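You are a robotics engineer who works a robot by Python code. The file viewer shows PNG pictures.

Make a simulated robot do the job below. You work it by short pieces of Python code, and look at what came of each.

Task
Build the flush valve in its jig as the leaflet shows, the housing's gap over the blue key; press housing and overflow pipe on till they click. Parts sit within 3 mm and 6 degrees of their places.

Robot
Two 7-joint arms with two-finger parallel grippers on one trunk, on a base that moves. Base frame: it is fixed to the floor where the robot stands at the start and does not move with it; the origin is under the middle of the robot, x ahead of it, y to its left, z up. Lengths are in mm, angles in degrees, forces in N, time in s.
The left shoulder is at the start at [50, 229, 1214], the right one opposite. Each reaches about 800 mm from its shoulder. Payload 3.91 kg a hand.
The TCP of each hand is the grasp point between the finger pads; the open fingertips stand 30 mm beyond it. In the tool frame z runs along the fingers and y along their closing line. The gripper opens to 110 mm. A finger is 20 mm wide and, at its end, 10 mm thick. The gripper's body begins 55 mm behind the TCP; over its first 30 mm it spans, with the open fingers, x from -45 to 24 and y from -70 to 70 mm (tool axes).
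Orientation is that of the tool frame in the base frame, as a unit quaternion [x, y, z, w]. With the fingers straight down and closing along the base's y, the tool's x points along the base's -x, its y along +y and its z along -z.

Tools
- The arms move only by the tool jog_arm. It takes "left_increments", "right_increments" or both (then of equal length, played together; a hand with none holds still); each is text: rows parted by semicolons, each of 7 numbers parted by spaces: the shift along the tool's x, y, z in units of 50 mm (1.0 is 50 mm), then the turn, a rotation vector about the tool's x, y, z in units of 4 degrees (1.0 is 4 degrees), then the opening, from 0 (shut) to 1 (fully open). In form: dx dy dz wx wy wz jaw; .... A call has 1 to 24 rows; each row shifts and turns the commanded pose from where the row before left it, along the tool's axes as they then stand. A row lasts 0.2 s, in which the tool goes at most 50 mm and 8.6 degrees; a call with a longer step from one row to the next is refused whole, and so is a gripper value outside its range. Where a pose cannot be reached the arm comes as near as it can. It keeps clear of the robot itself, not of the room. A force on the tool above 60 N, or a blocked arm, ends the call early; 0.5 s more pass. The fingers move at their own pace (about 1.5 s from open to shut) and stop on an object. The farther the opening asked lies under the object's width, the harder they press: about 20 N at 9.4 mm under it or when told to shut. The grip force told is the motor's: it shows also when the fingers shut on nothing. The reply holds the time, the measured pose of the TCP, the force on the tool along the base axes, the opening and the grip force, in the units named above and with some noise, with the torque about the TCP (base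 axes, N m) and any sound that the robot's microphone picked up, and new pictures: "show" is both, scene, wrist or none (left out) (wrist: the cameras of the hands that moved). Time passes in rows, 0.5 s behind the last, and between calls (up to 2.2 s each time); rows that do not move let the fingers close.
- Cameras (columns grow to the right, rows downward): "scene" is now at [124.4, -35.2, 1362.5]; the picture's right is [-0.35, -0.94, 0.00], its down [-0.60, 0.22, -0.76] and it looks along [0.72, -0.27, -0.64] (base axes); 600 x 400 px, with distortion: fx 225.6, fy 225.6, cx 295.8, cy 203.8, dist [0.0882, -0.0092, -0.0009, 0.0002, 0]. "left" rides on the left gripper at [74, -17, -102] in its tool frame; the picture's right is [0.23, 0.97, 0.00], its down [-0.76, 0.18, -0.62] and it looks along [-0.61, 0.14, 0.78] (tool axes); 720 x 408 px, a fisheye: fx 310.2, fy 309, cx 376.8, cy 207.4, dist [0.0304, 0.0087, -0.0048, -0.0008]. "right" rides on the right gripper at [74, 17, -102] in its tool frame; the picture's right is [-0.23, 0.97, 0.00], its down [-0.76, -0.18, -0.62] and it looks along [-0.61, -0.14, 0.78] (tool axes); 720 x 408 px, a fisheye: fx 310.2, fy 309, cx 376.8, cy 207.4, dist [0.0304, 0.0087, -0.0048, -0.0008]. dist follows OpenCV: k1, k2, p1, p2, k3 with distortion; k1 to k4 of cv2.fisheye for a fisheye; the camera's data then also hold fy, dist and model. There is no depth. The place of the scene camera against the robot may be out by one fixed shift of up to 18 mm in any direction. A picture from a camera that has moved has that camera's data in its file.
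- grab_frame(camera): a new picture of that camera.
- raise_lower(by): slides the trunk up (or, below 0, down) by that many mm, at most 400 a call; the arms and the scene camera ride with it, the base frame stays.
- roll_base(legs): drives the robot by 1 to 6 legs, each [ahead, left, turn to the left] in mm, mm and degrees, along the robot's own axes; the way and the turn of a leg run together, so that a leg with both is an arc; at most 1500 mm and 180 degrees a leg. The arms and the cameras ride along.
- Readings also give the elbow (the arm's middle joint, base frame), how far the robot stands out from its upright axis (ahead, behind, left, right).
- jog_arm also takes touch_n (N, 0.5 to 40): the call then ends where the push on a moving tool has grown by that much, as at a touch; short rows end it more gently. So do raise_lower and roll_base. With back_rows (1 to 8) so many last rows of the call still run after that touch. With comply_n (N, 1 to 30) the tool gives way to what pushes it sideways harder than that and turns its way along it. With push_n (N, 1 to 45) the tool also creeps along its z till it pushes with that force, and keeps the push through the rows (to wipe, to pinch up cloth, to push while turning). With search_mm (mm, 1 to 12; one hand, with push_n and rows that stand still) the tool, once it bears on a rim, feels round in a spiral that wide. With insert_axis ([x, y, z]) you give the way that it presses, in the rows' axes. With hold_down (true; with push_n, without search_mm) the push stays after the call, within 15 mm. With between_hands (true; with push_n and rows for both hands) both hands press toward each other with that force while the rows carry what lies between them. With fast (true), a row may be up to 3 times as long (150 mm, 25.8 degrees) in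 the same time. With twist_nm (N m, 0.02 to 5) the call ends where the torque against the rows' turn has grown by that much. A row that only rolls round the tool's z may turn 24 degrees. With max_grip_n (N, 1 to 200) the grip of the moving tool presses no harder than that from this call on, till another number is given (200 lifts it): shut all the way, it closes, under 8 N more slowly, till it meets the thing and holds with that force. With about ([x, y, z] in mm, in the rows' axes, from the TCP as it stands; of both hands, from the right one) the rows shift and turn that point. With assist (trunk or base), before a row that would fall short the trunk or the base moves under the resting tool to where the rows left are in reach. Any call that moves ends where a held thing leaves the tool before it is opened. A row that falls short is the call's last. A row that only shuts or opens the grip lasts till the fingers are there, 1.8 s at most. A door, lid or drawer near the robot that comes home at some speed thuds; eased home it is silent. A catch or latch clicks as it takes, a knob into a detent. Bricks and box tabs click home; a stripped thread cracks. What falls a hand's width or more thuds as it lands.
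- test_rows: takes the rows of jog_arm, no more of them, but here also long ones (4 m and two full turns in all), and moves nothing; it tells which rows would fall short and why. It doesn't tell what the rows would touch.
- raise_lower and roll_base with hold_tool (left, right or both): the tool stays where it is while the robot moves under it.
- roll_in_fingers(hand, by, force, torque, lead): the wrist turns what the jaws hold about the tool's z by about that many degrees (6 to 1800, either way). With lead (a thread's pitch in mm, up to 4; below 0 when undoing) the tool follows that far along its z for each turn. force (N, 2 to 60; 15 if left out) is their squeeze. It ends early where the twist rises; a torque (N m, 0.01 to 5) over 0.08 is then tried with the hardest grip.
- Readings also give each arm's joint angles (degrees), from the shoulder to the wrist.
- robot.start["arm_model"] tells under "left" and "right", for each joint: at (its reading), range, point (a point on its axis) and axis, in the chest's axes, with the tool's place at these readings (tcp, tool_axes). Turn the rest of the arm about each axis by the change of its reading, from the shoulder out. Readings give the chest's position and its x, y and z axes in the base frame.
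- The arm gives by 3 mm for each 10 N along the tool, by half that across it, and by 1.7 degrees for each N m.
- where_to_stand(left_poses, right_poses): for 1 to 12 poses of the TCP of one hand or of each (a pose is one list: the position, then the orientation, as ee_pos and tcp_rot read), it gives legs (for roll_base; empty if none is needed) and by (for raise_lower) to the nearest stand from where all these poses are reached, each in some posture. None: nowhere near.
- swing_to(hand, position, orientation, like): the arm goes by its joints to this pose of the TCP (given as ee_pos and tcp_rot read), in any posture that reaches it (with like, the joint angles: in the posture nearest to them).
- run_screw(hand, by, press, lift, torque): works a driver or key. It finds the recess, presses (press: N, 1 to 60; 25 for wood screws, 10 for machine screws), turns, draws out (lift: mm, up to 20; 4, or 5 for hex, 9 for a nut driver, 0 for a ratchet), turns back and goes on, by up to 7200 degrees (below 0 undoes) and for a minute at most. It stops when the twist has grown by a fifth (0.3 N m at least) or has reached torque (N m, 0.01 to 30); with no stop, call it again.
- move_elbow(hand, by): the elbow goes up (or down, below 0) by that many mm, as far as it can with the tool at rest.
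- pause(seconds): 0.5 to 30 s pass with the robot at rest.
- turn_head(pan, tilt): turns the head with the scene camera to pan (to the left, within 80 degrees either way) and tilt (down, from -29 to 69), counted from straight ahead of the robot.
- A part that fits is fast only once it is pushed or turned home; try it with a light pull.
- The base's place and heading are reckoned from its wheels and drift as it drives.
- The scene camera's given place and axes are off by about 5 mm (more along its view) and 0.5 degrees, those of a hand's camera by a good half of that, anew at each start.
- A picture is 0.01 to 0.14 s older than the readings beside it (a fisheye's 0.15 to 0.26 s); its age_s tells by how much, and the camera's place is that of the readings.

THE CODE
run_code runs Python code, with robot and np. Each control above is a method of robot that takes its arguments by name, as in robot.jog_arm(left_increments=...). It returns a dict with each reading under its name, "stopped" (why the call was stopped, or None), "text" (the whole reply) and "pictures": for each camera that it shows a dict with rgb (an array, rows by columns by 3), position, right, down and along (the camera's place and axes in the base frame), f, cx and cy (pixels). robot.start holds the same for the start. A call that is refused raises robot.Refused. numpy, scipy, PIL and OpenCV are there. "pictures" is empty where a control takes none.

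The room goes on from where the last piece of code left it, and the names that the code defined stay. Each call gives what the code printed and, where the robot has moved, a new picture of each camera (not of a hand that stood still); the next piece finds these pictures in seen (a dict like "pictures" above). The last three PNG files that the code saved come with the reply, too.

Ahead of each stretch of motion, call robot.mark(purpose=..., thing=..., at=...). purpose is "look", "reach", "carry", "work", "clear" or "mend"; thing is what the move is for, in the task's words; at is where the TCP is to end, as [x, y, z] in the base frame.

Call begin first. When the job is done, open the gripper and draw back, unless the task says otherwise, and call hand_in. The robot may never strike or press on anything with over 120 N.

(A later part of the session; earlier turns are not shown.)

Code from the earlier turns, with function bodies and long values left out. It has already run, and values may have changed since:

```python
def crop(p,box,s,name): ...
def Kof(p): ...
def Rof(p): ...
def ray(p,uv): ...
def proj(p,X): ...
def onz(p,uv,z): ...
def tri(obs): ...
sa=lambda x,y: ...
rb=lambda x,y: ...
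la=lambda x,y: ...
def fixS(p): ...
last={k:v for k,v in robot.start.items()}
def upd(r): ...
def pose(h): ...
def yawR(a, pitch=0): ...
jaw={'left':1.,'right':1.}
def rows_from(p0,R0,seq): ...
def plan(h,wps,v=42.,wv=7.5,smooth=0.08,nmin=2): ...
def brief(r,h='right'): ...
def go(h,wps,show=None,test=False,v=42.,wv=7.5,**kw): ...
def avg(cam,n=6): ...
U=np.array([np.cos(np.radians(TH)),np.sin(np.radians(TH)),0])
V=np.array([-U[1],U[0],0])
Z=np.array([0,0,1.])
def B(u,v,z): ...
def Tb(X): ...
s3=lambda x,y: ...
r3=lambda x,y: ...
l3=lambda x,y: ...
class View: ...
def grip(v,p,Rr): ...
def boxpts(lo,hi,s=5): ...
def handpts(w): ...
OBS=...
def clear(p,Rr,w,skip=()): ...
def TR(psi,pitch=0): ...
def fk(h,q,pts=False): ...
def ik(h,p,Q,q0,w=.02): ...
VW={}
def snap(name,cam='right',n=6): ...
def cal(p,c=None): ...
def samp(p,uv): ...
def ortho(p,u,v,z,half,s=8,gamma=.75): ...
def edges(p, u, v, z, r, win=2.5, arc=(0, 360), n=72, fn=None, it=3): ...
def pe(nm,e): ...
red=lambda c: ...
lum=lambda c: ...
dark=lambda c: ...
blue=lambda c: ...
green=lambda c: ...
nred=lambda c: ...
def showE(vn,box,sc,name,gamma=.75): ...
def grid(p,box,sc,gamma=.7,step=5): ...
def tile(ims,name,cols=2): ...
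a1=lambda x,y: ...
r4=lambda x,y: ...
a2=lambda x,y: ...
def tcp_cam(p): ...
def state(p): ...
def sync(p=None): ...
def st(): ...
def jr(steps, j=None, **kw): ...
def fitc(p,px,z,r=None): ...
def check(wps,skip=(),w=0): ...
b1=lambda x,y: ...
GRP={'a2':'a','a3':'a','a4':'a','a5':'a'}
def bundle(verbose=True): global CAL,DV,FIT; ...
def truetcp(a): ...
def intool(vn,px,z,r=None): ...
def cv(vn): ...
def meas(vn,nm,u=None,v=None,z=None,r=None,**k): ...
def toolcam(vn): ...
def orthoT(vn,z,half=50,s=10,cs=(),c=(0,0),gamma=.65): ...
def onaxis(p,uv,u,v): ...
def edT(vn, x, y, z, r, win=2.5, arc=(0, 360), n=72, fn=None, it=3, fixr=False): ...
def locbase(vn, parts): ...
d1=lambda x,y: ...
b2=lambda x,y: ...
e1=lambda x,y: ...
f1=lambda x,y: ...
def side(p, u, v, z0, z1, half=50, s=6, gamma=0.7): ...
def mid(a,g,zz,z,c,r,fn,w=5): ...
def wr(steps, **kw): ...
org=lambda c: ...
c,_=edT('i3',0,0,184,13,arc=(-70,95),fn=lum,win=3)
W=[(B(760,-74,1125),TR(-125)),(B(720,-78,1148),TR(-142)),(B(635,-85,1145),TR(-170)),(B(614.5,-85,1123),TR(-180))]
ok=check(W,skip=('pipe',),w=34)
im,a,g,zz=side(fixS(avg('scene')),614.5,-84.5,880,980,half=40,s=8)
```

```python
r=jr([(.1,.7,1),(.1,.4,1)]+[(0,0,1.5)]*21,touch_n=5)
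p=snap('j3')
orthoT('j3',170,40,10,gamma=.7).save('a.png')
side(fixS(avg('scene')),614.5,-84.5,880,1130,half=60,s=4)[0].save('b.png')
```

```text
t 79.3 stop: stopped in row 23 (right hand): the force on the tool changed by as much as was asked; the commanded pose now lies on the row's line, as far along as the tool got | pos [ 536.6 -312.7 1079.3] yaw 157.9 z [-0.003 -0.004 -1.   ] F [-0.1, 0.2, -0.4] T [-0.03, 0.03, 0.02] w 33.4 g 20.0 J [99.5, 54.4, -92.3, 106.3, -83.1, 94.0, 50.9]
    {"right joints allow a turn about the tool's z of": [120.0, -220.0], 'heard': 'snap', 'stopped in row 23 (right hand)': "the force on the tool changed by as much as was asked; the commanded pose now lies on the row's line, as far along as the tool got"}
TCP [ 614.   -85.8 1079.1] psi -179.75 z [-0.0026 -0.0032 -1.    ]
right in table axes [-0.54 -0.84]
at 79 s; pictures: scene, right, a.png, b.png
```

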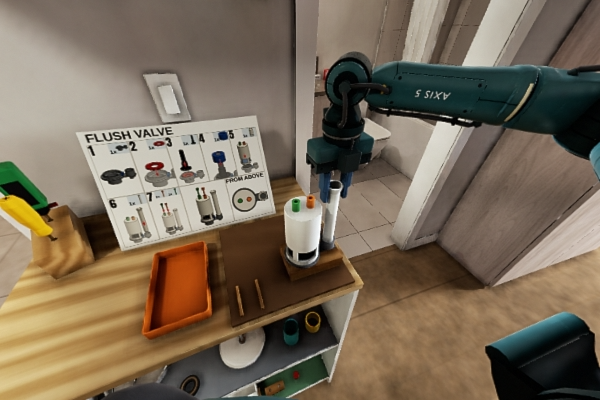

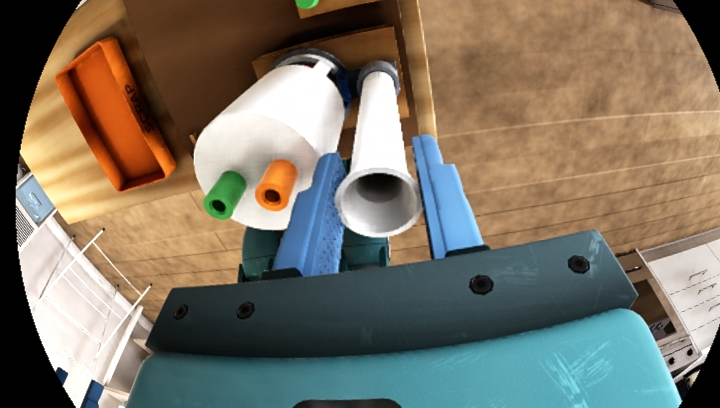

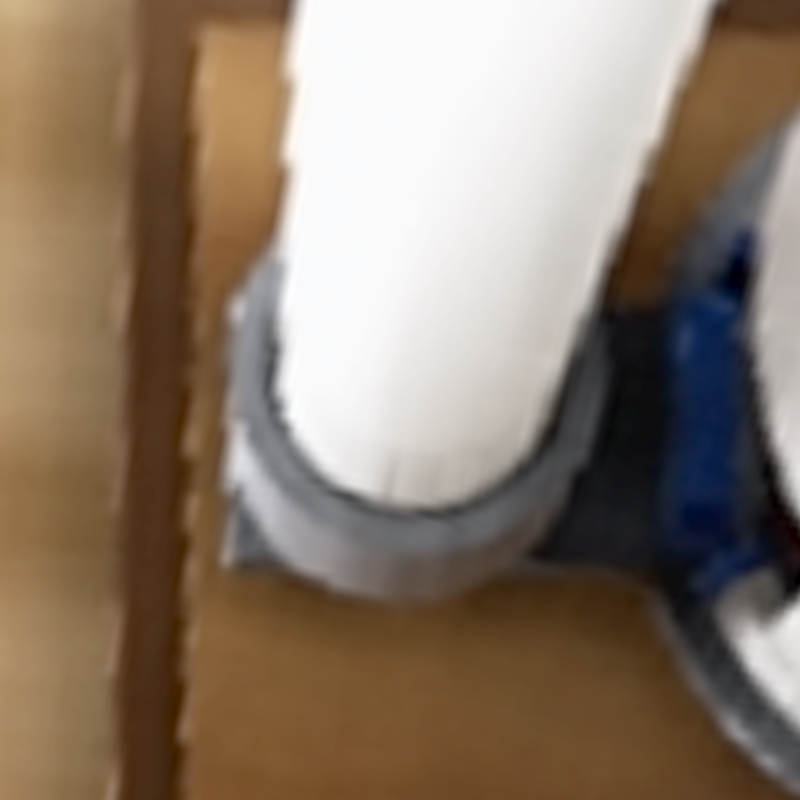

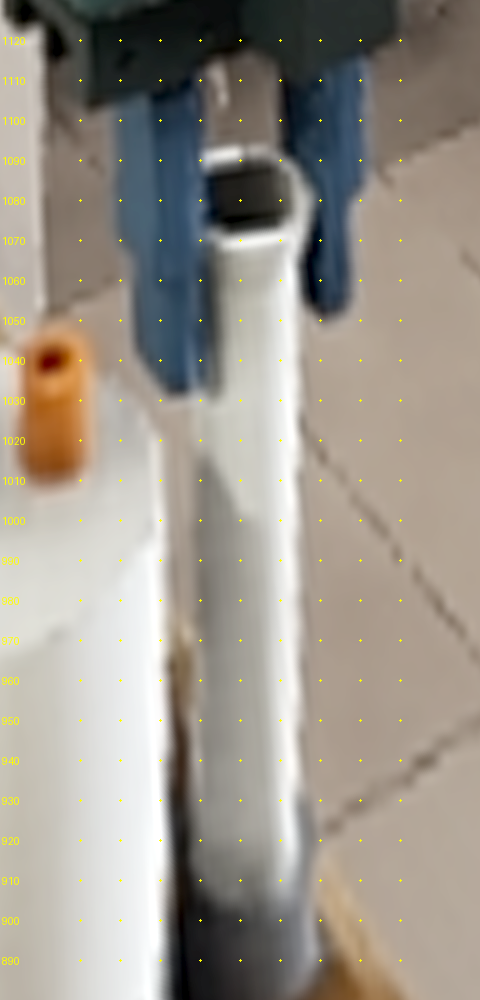

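```python
robot.mark(purpose='work',thing='overflow pipe',at=pose('right')[0].round().tolist())
r=jr([(0,0,1.5)]*5,touch_n=10)
L_a=avg('left');snap('j4')
r=jr([(0,0,-1)]*4+[(0,0,0)]*2,touch_n=4)
L_b=avg('left');snap('j5')
tile([side(L_a,616,-17,840,1080,half=70,s=4)[0],side(L_b,616,-17,840,1080,half=70,s=4)[0]],'b.png')
tile([View(VW[k],(190,20,430,240),2.8,.7).im for k in('j4','j5')],'a.png')
```

```text
t 80.8 stop: stopped in row 5 (right hand): the force on the tool changed by as much as was asked; the commanded pose now lies on the row's line, as far along as the tool got | pos [ 536.7 -313.2 1078.7] yaw 157.9 z [-0.    -0.002 -1.   ] F [-1.1, 0.2, 0.7] T [0.02, -0.03, 0.03] w 33.4 g 20.0 J [99.3, 54.4, -92.1, 106.1, -83.2, 93.9, 50.9]
    {"right joints allow a turn about the tool's z of": [120.0, -220.0], 'stopped in row 5 (right hand)': "the force on the tool changed by as much as was asked; the commanded pose now lies on the row's line, as far along as the tool got"}
TCP [ 615.4  -85.4 1080.1] psi -179.77 z [-0.0019 -0.0018 -1.    ]
t 82.1 stop: None | pos [ 536.5 -312.7 1081.5] yaw 157.9 z [-0.003 -0.004 -1.   ] F [0.6, 1.2, -3.4] T [-0.02, 0.04, -0.03] w 33.4 g 19.5 J [99.6, 54.3, -91.9, 106.1, -82.9, 94.3, 51.0]
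    {'left_mean force': [0.06, -0.14, 0.04], 'right_mean force': [0.15, 0.58, -2.56], "right joints allow a turn about the tool's z of": [120.0, -220.0]}
TCP [ 615.   -84.8 1081.7] psi -179.77 z [-0.003  -0.0024 -1.    ]
right in table axes [-0.84 -0.55]
right in table axes [-0.84 -0.55]
at 82 s; pictures: scene, b.png, a.png
```

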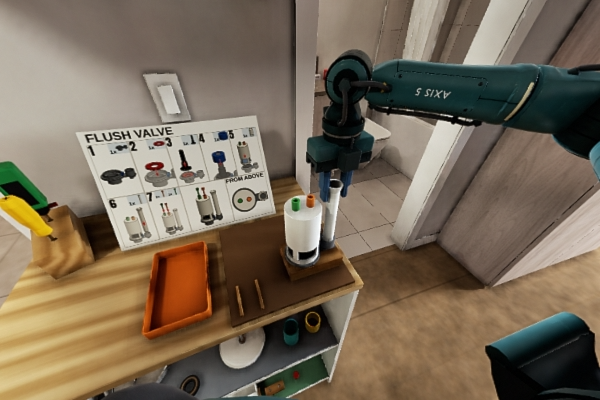

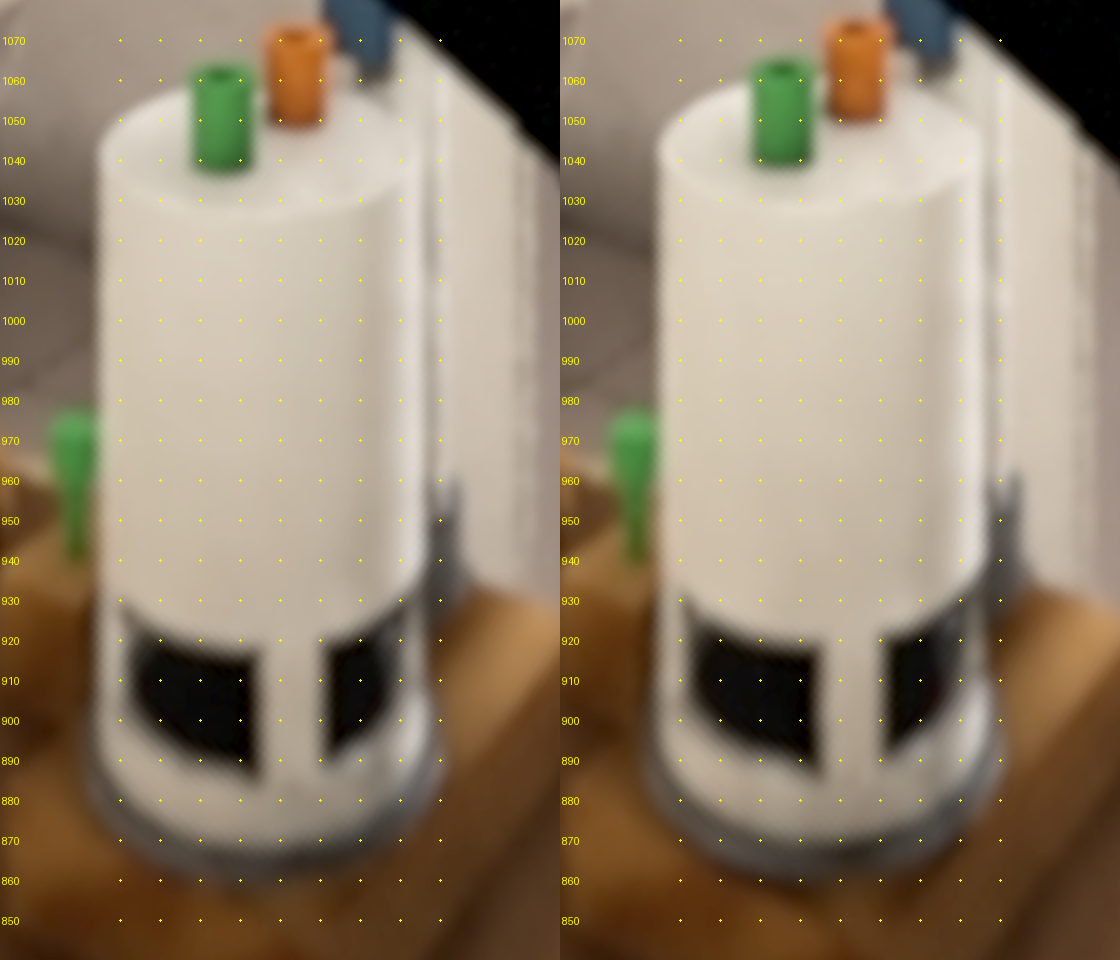

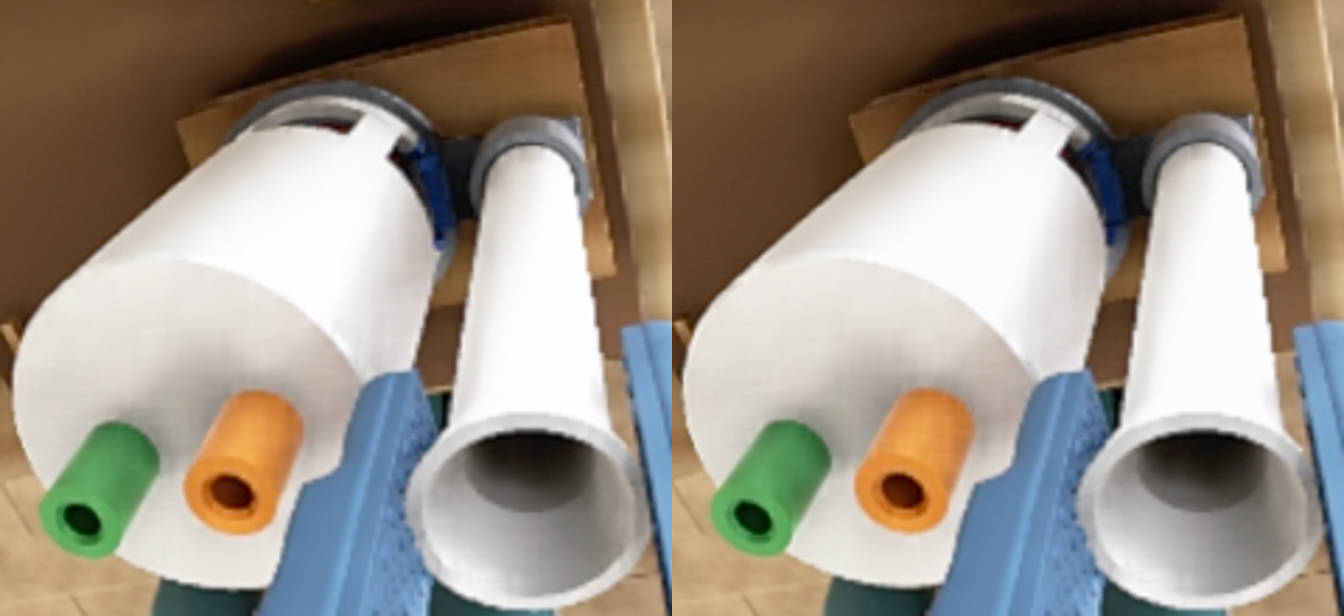

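```python
r=jr([(0,0,1.2)]*5,touch_n=4)
snap('j6');GRP['j6']='j'
meas('a1','ghead',700,-48.5,932,8,fn=green,arc=(-90,70),win=3.5)
meas('a1','ohead',699,-88.5,932,8,fn=org,arc=(-100,60),win=3.5)
meas('i1','ghead',700,-48.5,932,8,fn=green,arc=(120,280),win=3.5)
meas('i1','ohead',699,-88.5,932,8,fn=org,arc=(140,300),win=3.5)
meas('g1','ghead',700,-48.5,932,8,fn=green,arc=(-115,35),win=3.5)
meas('g1','ohead',699,-88.5,932,8,fn=org,arc=(-125,25),win=3.5)
meas('i1','sock_o',fn=blue,arc=(150,290),win=3.5)
bundle()
tile([side(cv('b2'),699,-88.5,880,945,half=25,s=9)[0],side(cal(VW['g2']),700,-48.5,880,945,half=25,s=9)[0]],'a.png')
```

```text
t 83.9 stop: stopped in row 5 (right hand): the force on the tool changed by as much as was asked; the commanded pose now lies on the row's line, as far along as the tool got | pos [ 536.  -311.7 1079.5] yaw 157.9 z [ 0. -0. -1.] F [-0.8, -0.1, 0.4] T [0.04, -0.03, 0.02] w 33.4 g 20.2 J [99.2, 54.6, -91.9, 106.3, -83.2, 93.9, 50.9]
    {"right joints allow a turn about the tool's z of": [120.0, -220.0], 'stopped in row 5 (right hand)': "the force on the tool changed by as much as was asked; the commanded pose now lies on the row's line, as far along as the tool got"}
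TCP [ 614.7  -85.1 1080.7] psi -179.77 z [-0.0022  0.0004 -1.    ]
a1 ghead u 698.07 v -48.18 r 8.31 z 932.0 n 72 rms 0.14
a1 ohead u 697.84 v -87.53 r 7.70 z 932.0 n 72 rms 0.08
i1 ghead u 700.26 v -47.14 r 8.00 z 932.0 n 72 rms 0.10
i1 ohead u 699.41 v -86.40 r 7.93 z 932.0 n 72 rms 0.16
g1 ghead u 698.91 v -47.03 r 7.94 z 932.0 n 72 rms 0.08
g1 ohead u 698.89 v -86.57 r 7.43 z 932.0 n 72 rms 0.07
i1 sock_o u 613.97 v -82.27 r 17.86 z 921.1 n 72 rms 0.10
cost 100.9 CAL [-0.33 -0.78  4.04  0.14 -0.06 -0.68  9.62 29.55  0.34] [0.48 0.53 0.85 0.16 0.16 0.1  0.13 0.49 0.25] cam in tool [ 71.91  16.24 -98.36]
flange [616.06 -16.81 893.05  44.51] [0.96 0.81 1.52 0.21]
float_i [581.41  71.6  889.13  12.11] [0.96 0.95 1.57 0.1 ]
float_o [581.37  71.68 891.09  26.91] [0.96 0.94 1.5  0.13]
ghead [699.66 -48.62 929.61   8.18] [1.01 0.83 1.52 0.26]
gtube [ 646.51   92.74 1025.19    8.36] [1.   0.89 1.32 0.11]
hole [615.83 -16.7  896.92  19.73] [0.96 0.81 1.51 0.15]
htop [ 662.08   90.39 1002.26   39.59] [1.06 0.88 1.56 0.44]
ohead [698.97 -88.23 930.14   7.79] [1.03 0.91 1.55 0.27]
otube [ 678.     88.35 1025.34    8.41] [1.13 0.87 1.34 0.13]
rim_i [615.92 -16.82 904.95  30.95] [0.96 0.81 1.51 0.19]
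seal_i [764.14   7.73 864.85  12.89] [1.48 0.98 1.82 0.09]
seal_o [764.12   7.8  864.77  29.94] [1.47 0.99 1.76 0.13]
sock_i [614.32 -84.45 919.68  13.06] [0.95 0.86 1.47 0.09]
sock_o [614.37 -84.35 921.09  17.99] [0.94 0.86 1.47 0.13]
bBL [661.2  27.4 890.2]
bFL [572.2  29.4 890.1]
blk [714.7 -31.8 892.6]
blk2 [ 684.4 -104.4  890.8]
leaf [820.  -10.  850.8]
matBR [ 796.6 -118.9  856.4]
a1 true tcp [ 616.8  -24.6 1089.3] minus told [ 0.2  0.9 -1.7] z [-0.0038 -0.0013] told [ 0.0009 -0.0006]
a2 true tcp [767.   16.  947.7] minus told [-0.6  0.  -0.8] z [-0.0052 -0.0042] told [-0.0021 -0.003 ]
a3 true tcp [764.2  11.1 902.6] minus told [ 0.2  0.8 -1.3] z [-0.0015  0.0031] told [0.0013 0.0037]
a4 true tcp [764.   10.3 890. ] minus told [-0.3 -0.4 -1.9] z [-0.0026  0.0037] told [0.0006 0.0052]
b1 true tcp [617.5 -16.5 963.3] minus told [2.5 0.3 3. ] z [ 0.0048 -0.0025] told [ 0.0026 -0.0054]
b2 true tcp [615.2 -16.6 940.1] minus told [ 0.9 -0.4  1.7] z [ 0.001  -0.0001] told [-0.0003 -0.0011]
b3 true tcp [616.1 -15.9 940.6] minus told [ 1.6 -0.1  2.2] z [0.0025 0.0006] told [ 0.0008 -0.0014]
c1 true tcp [ 757.4  125.9 1016.4] minus told [-0.6  0.6 -0.6] z [-0.0003 -0.0017] told [ 0.0006 -0.0027]
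d1 true tcp [ 613.2  -18.7 1026.6] minus told [0.1 0.7 1. ] z [ 0.0038 -0.0008] told [0.0031 0.0005]
e1 true tcp [568.5  70.6 939.6] minus told [-1.3 -3.5  3. ] z [ 0.2022 -0.0014] told [ 0.2017 -0.0004]
f1 true tcp [ 608.4  -15.4 1082. ] minus told [-1.6  1.6 -1.1] z [0.2056 0.0003] told [ 0.2112 -0.0011]
g1 true tcp [ 660.8   91.  1063.9] minus told [ 0.8 -1.1 -0.6] z [-0.0006 -0.0047] told [-0.0011 -0.0043]
i1 true tcp [ 758.1  -74.4 1087.6] minus told [ 0.8 -0.5  0.1] z [-0.0036 -0.0047] told [-0.0021 -0.0037]
r3 true tcp [ 475.7 -118.3 1169.1] minus told [-0.4 -0.1 -1.7] z [ 0.0028 -0.0012] told [0.0003 0.0008]
right in table axes [-0.25 -0.97]
right in table axes [-0.75 -0.66]
at 84 s; pictures: scene, a.png
```

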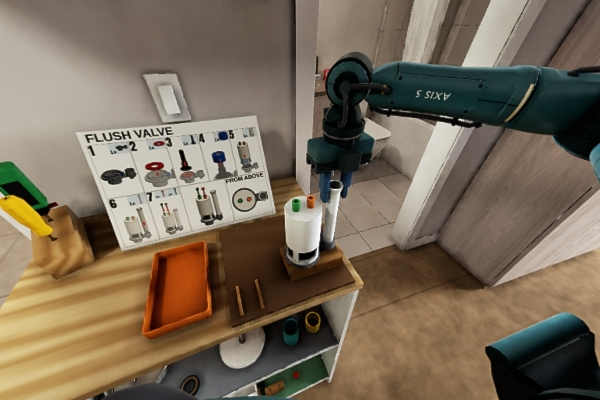

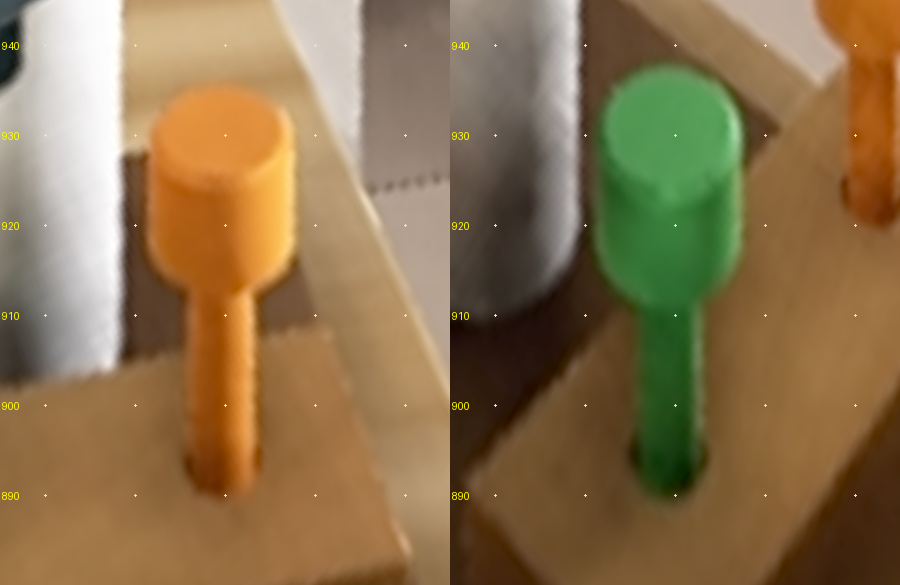

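```python
OBS.update({'pipe':(614.5,-84.5,17,1083),'grod':(699.7,-48.6,8,930),'orod':(699,-88.2,8,930)})
print(clear(B(703.4,-88.2,944.5),TR(-180,12),30),clear(B(704,-48.6,944.5),TR(-180,12),30))
W=[(B(665,-86,1092),TR(-180,4),.4),(B(718,-88,1065),TR(-180,11),.33),(B(712,-88.2,1010),TR(-180,12),.29),(B(709,-88.2,974),TR(-180,12),.29)]
jaw['right']=.42;ok=check(W);jaw['right']=0
if ok>3:
    robot.mark(purpose='clear',thing='overflow pipe',at=B(665,-86,1092).round().tolist())
    r=jr([(0,0,0)],j=.42)
    robot.mark(purpose='reach',thing='orange push rod',at=B(703.4,-88.2,944.5).round().tolist())
    r=go('right',W,v=32);st()
    p=snap('k1');GRP['k1']='k';DV['k1']=np.zeros(6)
    View(p,(200,40,520,280),4,.8).save('a.png')
    ortho(cv('k1'),699,-68,929.5,45,9).save('b.png')
```

```text
{'pipe': 39, 'housing': 14, 'tubes': 31, 'grod': 7, 'orod': 7, 'sock': 56, 'leaf': 89} {'pipe': 40, 'housing': 14, 'tubes': 31, 'grod': 7, 'orod': 7, 'sock': 57, 'leaf': 61}
{'pipe': 5, 'housing': 10, 'tubes': 12, 'grod': 16, 'orod': 17, 'sock': 66, 'leaf': 92} 6 every row is in reach
t 84.4 stop: None | pos [ 536.  -311.8 1079.5] yaw 157.9 z [ 0. -0. -1.] F [-0.8, -0.1, -0.1] T [0.03, 0.03, 0.01] w 46.0 g 0.0 J [99.2, 54.6, -91.9, 106.3, -83.2, 93.9, 50.9]
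    {'left_mean force': [0.22, 0.18, -0.24], 'right_mean force': [0.05, -0.46, 0.05], "right joints allow a turn about the tool's z of": [120.0, -220.0]}
TCP [ 614.7  -85.2 1080.7] psi -179.78 z [-0.002   0.0007 -1.    ]
t 86.5 stop: None | pos [ 621.3 -353.   971.5] yaw 157.5 z [-0.191  0.079 -0.978] F [-0.7, 0.0, 0.3] T [0.0, 0.02, 0.01] w 32.0 g 0.1 J [86.5, 35.0, -95.3, 67.2, -83.6, 92.3, 31.3]
    {"right joints allow a turn about the tool's z of": [140.0, -200.0]}
TCP [708.4 -90.  971.3] psi -179.95 z [-0.2051  0.0009 -0.9787]
at 86 s; pictures: scene, right, a.png, b.png
```

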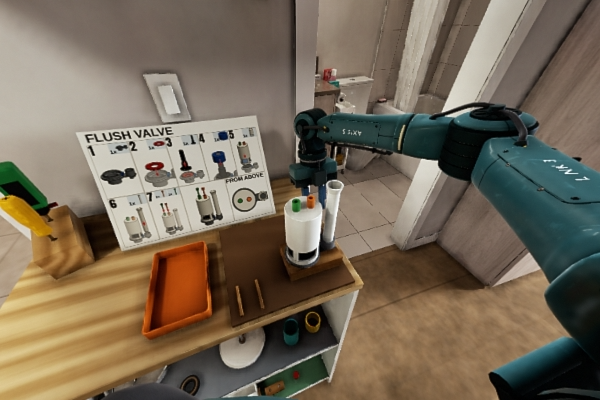

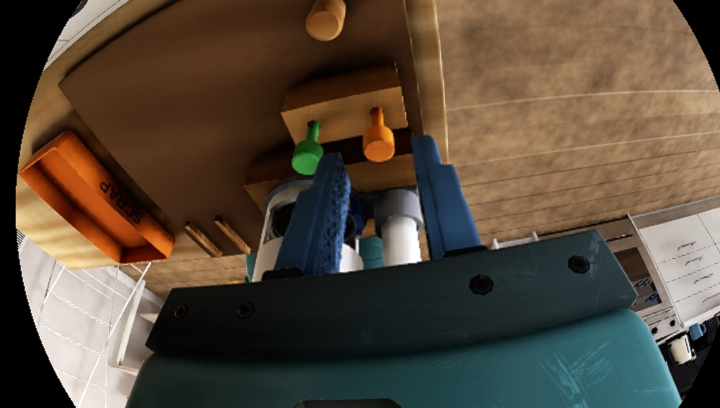

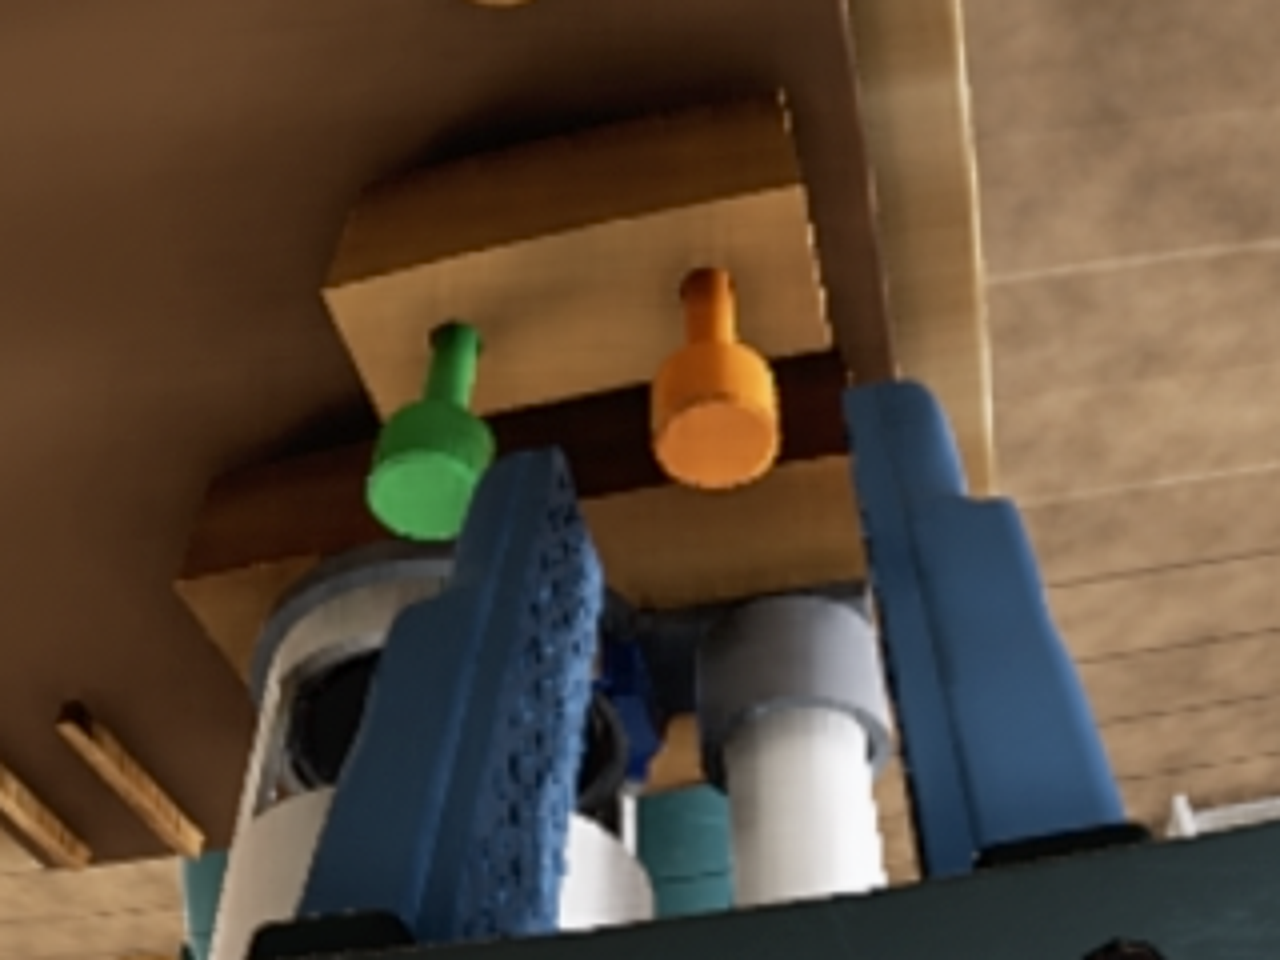

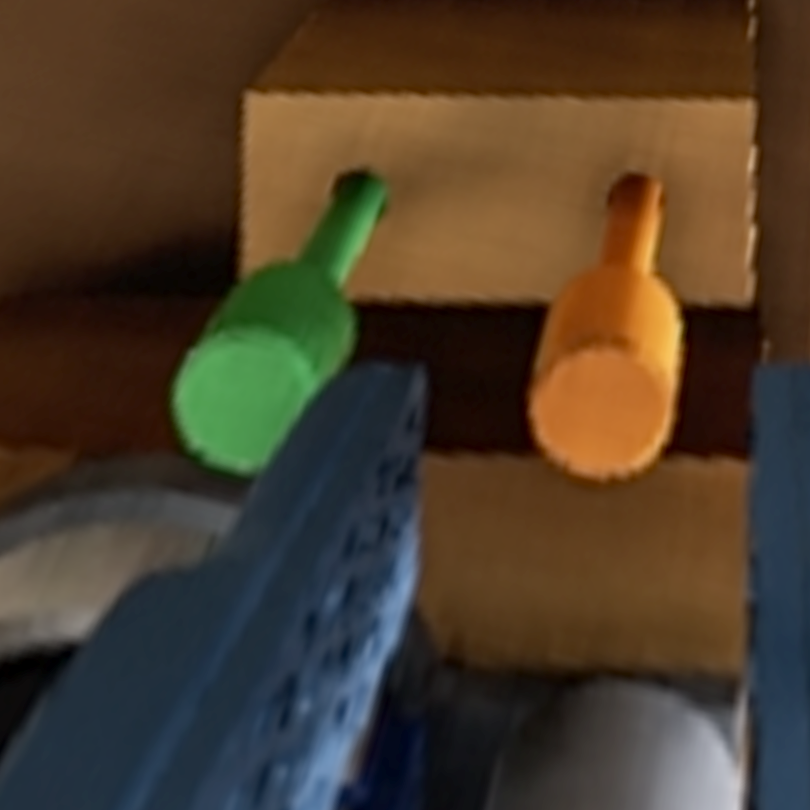

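```python
r=jr([(0,0,6),(0,0,11),(0,0,8),(0,0,4.5)],j=.27)
p=snap('k2');e=edges(cal(p),698.3,-90,929.5,8,fn=org,arc=(100,260),win=3);pe('head',e)
a,A=tcp_cam(p);h=A.inv().apply(B(e['u'],e['v'],923.5)-a);print('head centre in tool',h)
if abs(h[0])<3.5 and abs(h[1])<1.3 and 15<h[2]<25:
    r=jr([(0,0,0)],j=0);p=snap('k3')
View(p,(250,60,500,280),4.5,.8).save('a.png')
```

```text
t 87.7 stop: None | pos [ 617.3 -349.   942.9] yaw 157.5 z [-0.191  0.079 -0.978] F [-0.3, 0.0, 0.3] T [0.03, -0.05, 0.01] w 29.0 g 0.1 J [83.8, 35.4, -96.0, 68.1, -84.9, 89.3, 31.8]
    {"right joints allow a turn about the tool's z of": [140.0, -200.0]}
TCP [702.4 -86.8 944.2] psi -180.00 z [-0.2053  0.0015 -0.9787]
head u 695.42 v -86.63 r 6.77 z 929.5 n 72 rms 0.10
head centre in tool [-2.53031895 -0.10727222 21.71353832]
t 88.2 stop: None | pos [ 615.9 -348.1  944.1] yaw 157.5 z [-0.191  0.079 -0.978] F [-1.2, 0.1, 0.0] T [0.01, -0.02, 0.02] w 14.7 g 20.5 J [83.8, 35.4, -95.9, 68.2, -84.8, 89.4, 31.9]
    {'left_mean force': [0.14, -0.28, -0.21], 'right_mean force': [0.1, 0.02, 0.1], "right joints allow a turn about the tool's z of": [140.0, -200.0]}
TCP [702.6 -88.6 944.5] psi 179.97 z [-0.2049 -0.0006 -0.9788]
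at 88 s; pictures: scene, right, a.png
```

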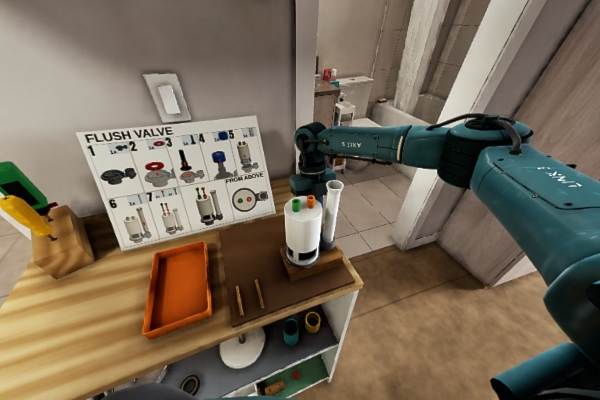

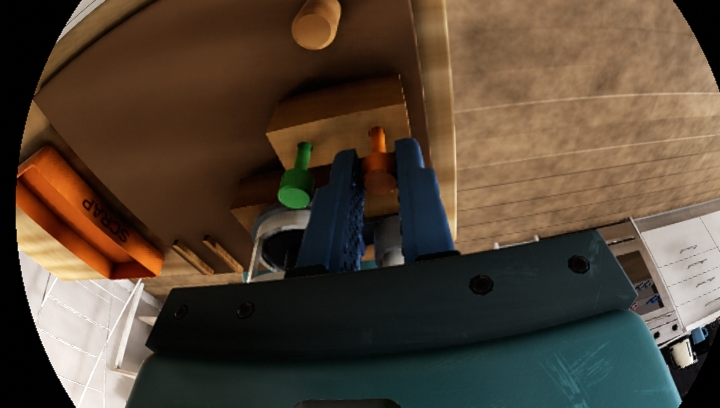

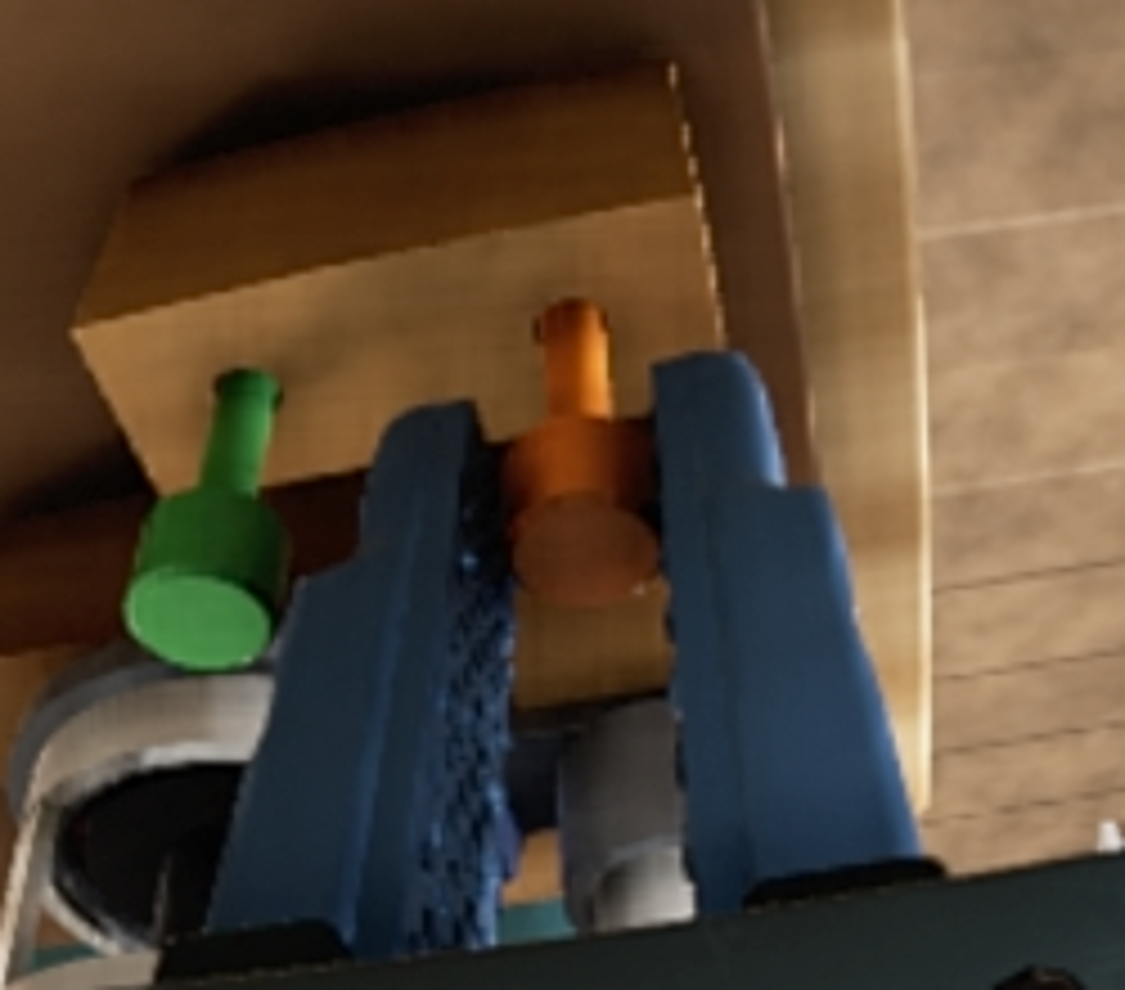

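```python
a=Tb(pose('right')[0])
W=[(B(a[0],a[1],1020),TR(-180,12)),(B(a[0],a[1]+8,1120),TR(-165,12)),(B(675,-55,1178),TR(-147,12)),(B(619.5,-28.6,1165),TR(-130,12))]
if check(W,skip=('orod',),w=16)>5:
    robot.mark(purpose='carry',thing='orange push rod',at=B(619.5,-28.6,1127).round().tolist())
    r=go('right',W,v=30);st()
    p=snap('m1');GRP['m1']='m';DV['m1']=np.zeros(6)
    View(p,(270,20,490,200),5.5,.8).save('a.png')
    tile([side(avg('left'),615.7,-32.8,1030,1130,half=30,s=9)[0],side(cv('m1'),615.7,-32.8,1030,1130,half=30,s=9)[0]],'b.png')
```

```text
{'pipe': 38, 'housing': 13, 'tubes': 30, 'grod': 14, 'sock': 55, 'leaf': 91} 10 every row is in reach
t 91.1 stop: None | pos [ 563.2 -261.6 1162.4] yaw -152.1 z [-0.189 -0.098 -0.977] F [-0.5, -0.5, 0.6] T [0.03, 0.0, -0.04] w 14.6 g 19.7 J [116.7, 35.4, -103.2, 92.7, -67.3, 104.2, 4.2]
    {"right joints allow a turn about the tool's z of": [180.0, -180.0]}
TCP [ 619.9  -28.2 1163.7] psi -129.73 z [-0.1391 -0.163  -0.9768]
right in table axes [-0.85 -0.53]
right in table axes [-0.65  0.76]
at 91 s; pictures: scene, right, a.png, b.png
```

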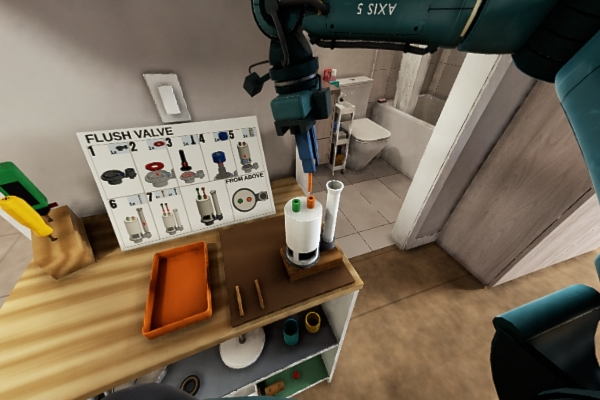

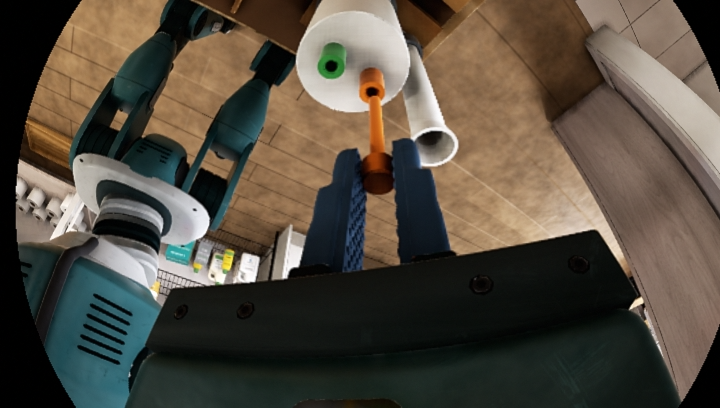

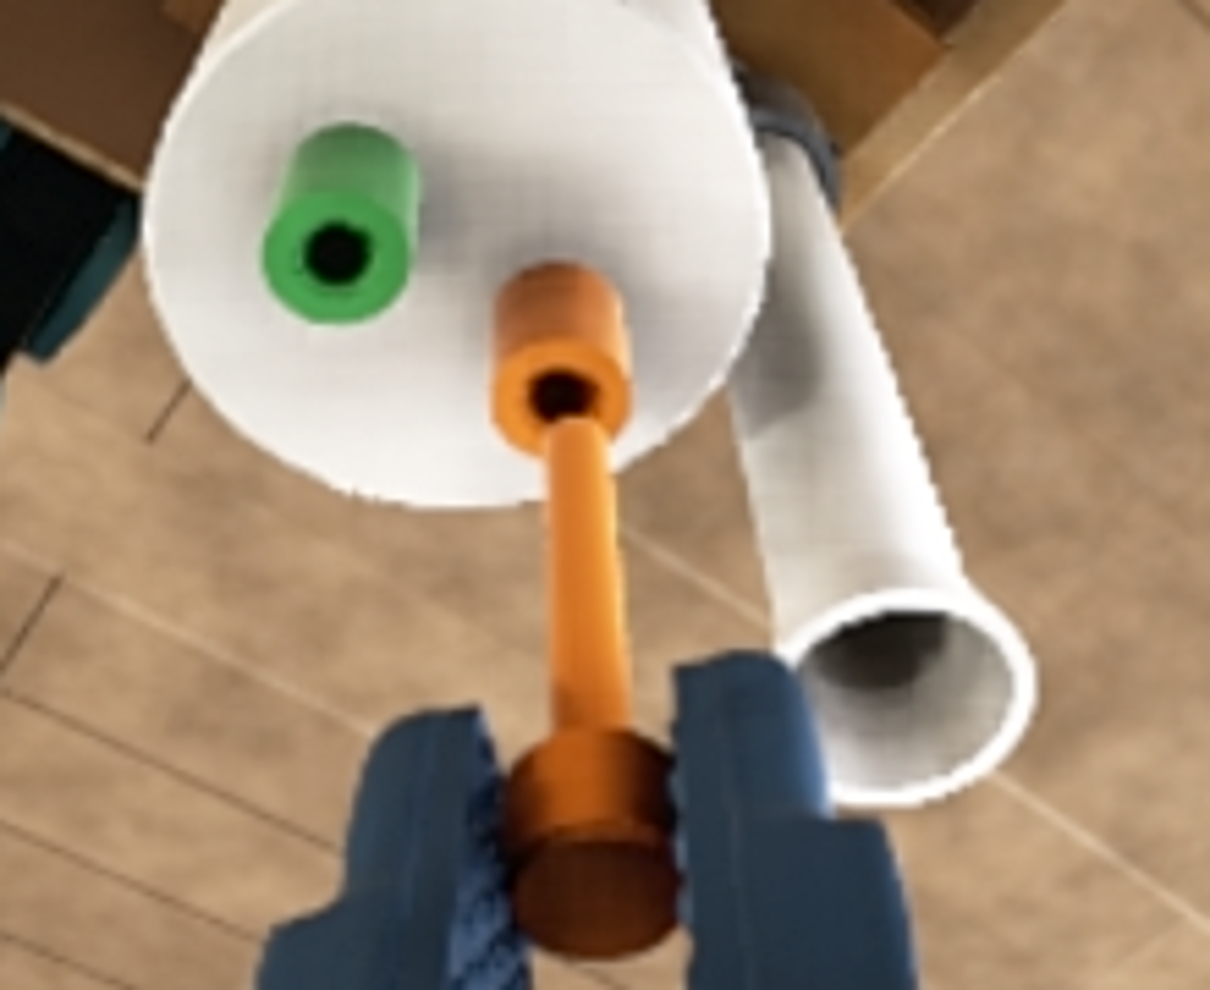

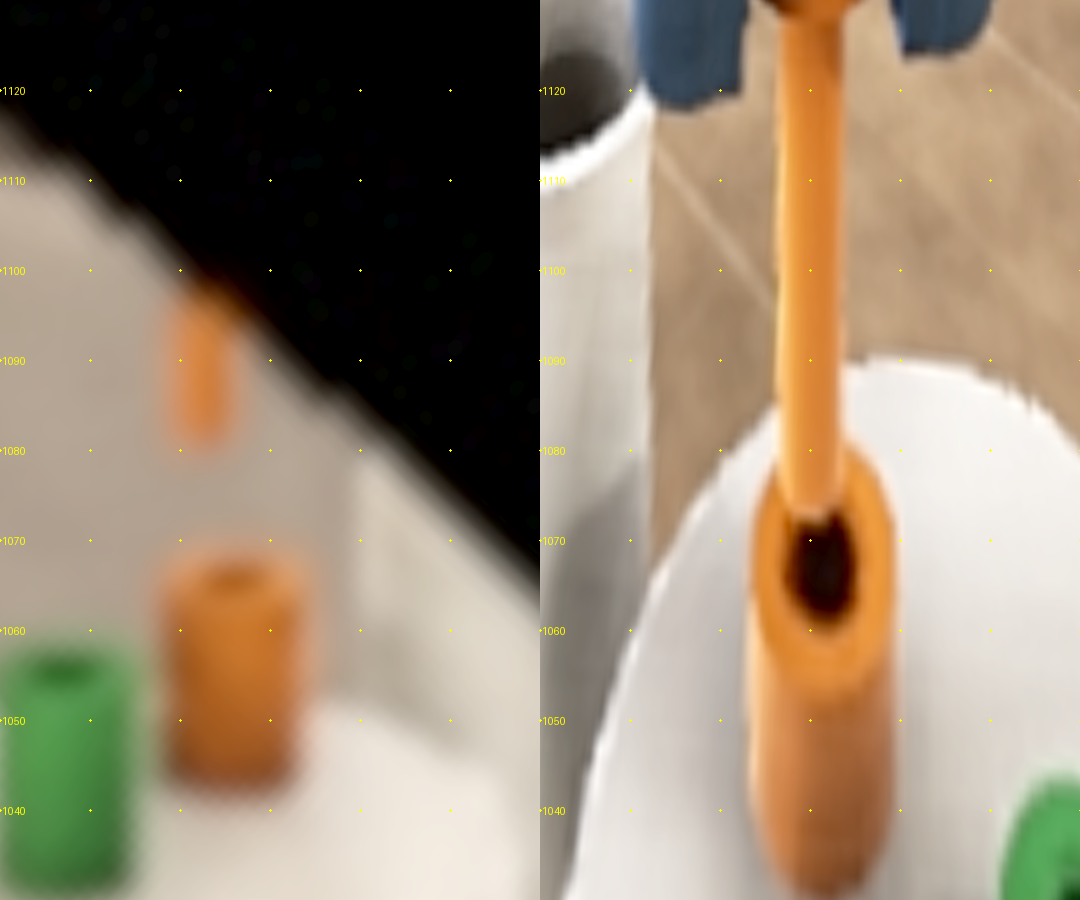

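```python
def rodoff(vn,u,v,fn,zrod,zrodL,name='b.png'):
    out=[];ims=[];rts=[]
    for q,zr,zt in ((avg('left'),zrodL,1056),(cal(VW[vn]),zrod,1052)):
        im,a,g,zz=side(q,u,v,1030,1130,half=30,s=9);ims.append(im)
        d=B(u,v,0)-q['position'];d[2]=0;rt=np.cross(d/np.linalg.norm(d),Z);rts.append([rt@U,rt@V])
        def cen(z,c0,w):
            row=fn(a[np.abs(zz-z)<2.5].astype(float).mean(0));m=np.abs(g-c0)<w;row=row[m];gg=g[m]
            i=np.argmax(row);lo=max(row[:i].min(),row[i:].min());k=np.where(row>(row.max()+lo)/2)[0];return (gg[k[0]]+gg[k[-1]])/2,gg[k[-1]]-gg[k[0]]
        c0=-4 if len(ims)==1 else 0
        t=cen(zt,c0,10.5 if len(ims)==1 else 13);rr=cen(zr,c0,11);print('tube',np.round(t,2),'rod',np.round(rr,2));out.append(t[0]-rr[0])
    tile(ims,name);d=np.linalg.solve(rts,out);print('need du,dv',d.round(2));return d
r=wr([(-1.5,-.4,-3),(-1.4,-.4,-4),(-.4,-.1,-3)])
snap('m2');d=rodoff('m2',615.7,-32.8,org,1084,1080)
```

```text
t 92.0 stop: None | pos [ 558.8 -262.  1153.1] yaw -152.2 z [-0.189 -0.098 -0.977] F [-1.0, 0.0, -0.3] T [0.01, 0.02, -0.02] w 14.6 g 19.7 J [116.0, 36.3, -103.5, 94.5, -68.0, 103.2, 5.1]
    {"right joints allow a turn about the tool's z of": [180.0, -180.0]}
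TCP [ 616.9  -29.6 1153.3] psi -129.80 z [-0.1383 -0.1633 -0.9768]
right in table axes [-0.85 -0.53]
tube [-2.94 13.33] rod [-3.83  7.11]
right in table axes [-0.66  0.75]
tube [-0.94 15.33] rod [0.67 6.11]
need du,dv [ 0.19 -1.97]
at 92 s; pictures: scene, right, b.png
```

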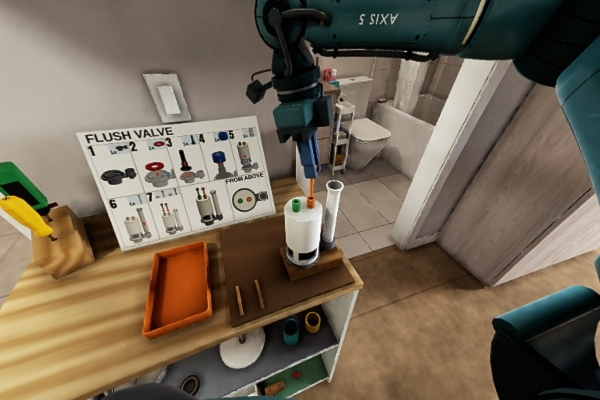

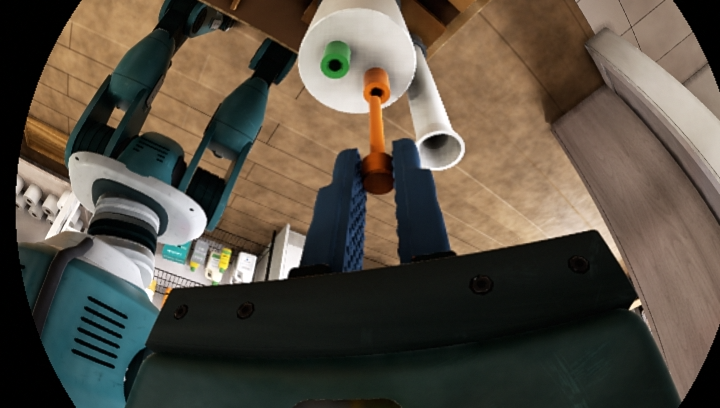

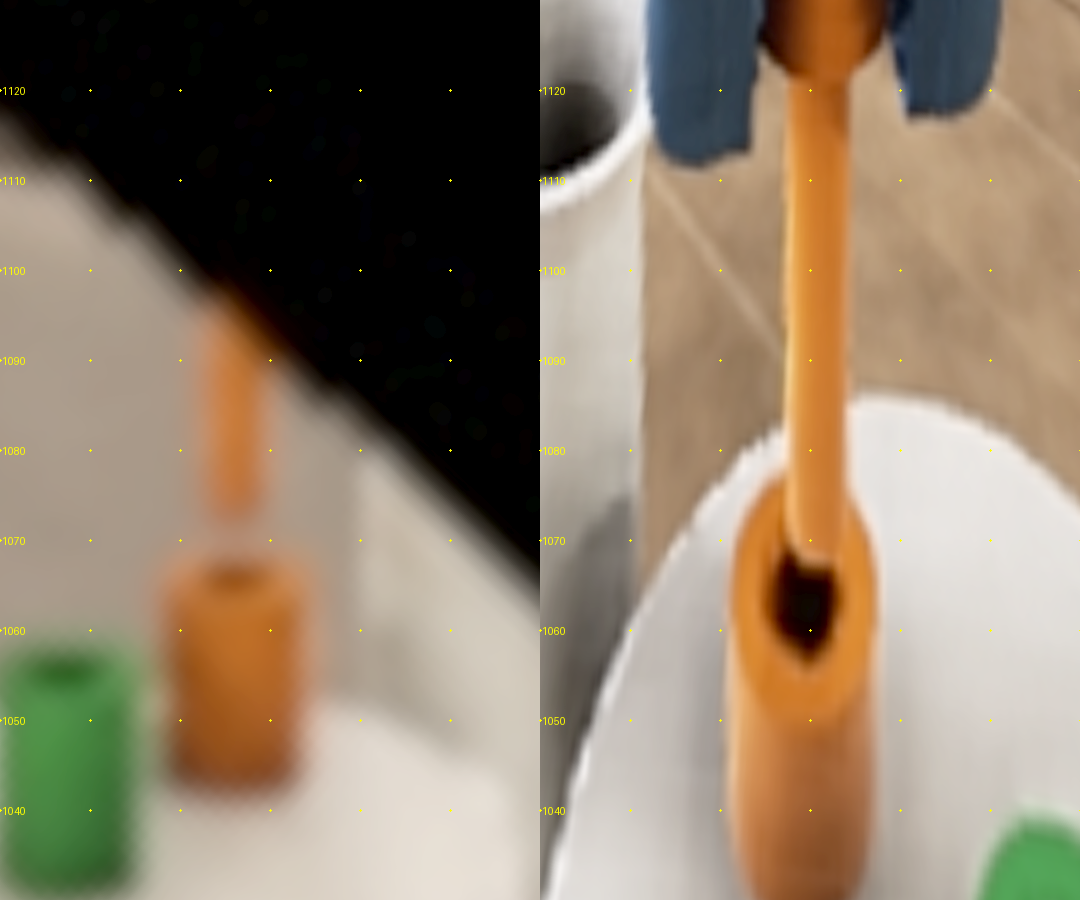

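```python
r=wr([(.4,-.6,-1),(.2,-.3,-1.5)]+[(0,0,-1.5)]*21,touch_n=3)
snap('m3');d=rodoff('m3',615.7,-32.8,org,1084,1080)
```

```text
t 96.8 stop: stopped in row 21 (right hand): the force on the tool changed by as much as was asked; the commanded pose now lies on the row's line, as far along as the tool got | pos [ 559.9 -263.  1125.4] yaw -152.2 z [-0.189 -0.098 -0.977] F [-0.1, 0.1, 0.5] T [0.01, -0.01, 0.02] w 14.6 g 20.2 J [113.3, 36.9, -104.5, 96.1, -70.3, 100.4, 5.7]
    {"right joints allow a turn about the tool's z of": [180.0, -180.0], 'stopped in row 21 (right hand)': "the force on the tool changed by as much as was asked; the commanded pose now lies on the row's line, as far along as the tool got"}
TCP [ 617.5  -29.6 1126.1] psi -129.92 z [-0.1388 -0.1629 -0.9768]
right in table axes [-0.85 -0.53]
tube [-3.06 13.56] rod [-4.11  7.  ]
right in table axes [-0.65  0.76]
tube [-0.39 15.33] rod [0.5  6.67]
need du,dv [-0.33 -1.46]
at 97 s; pictures: scene, right, b.png
```

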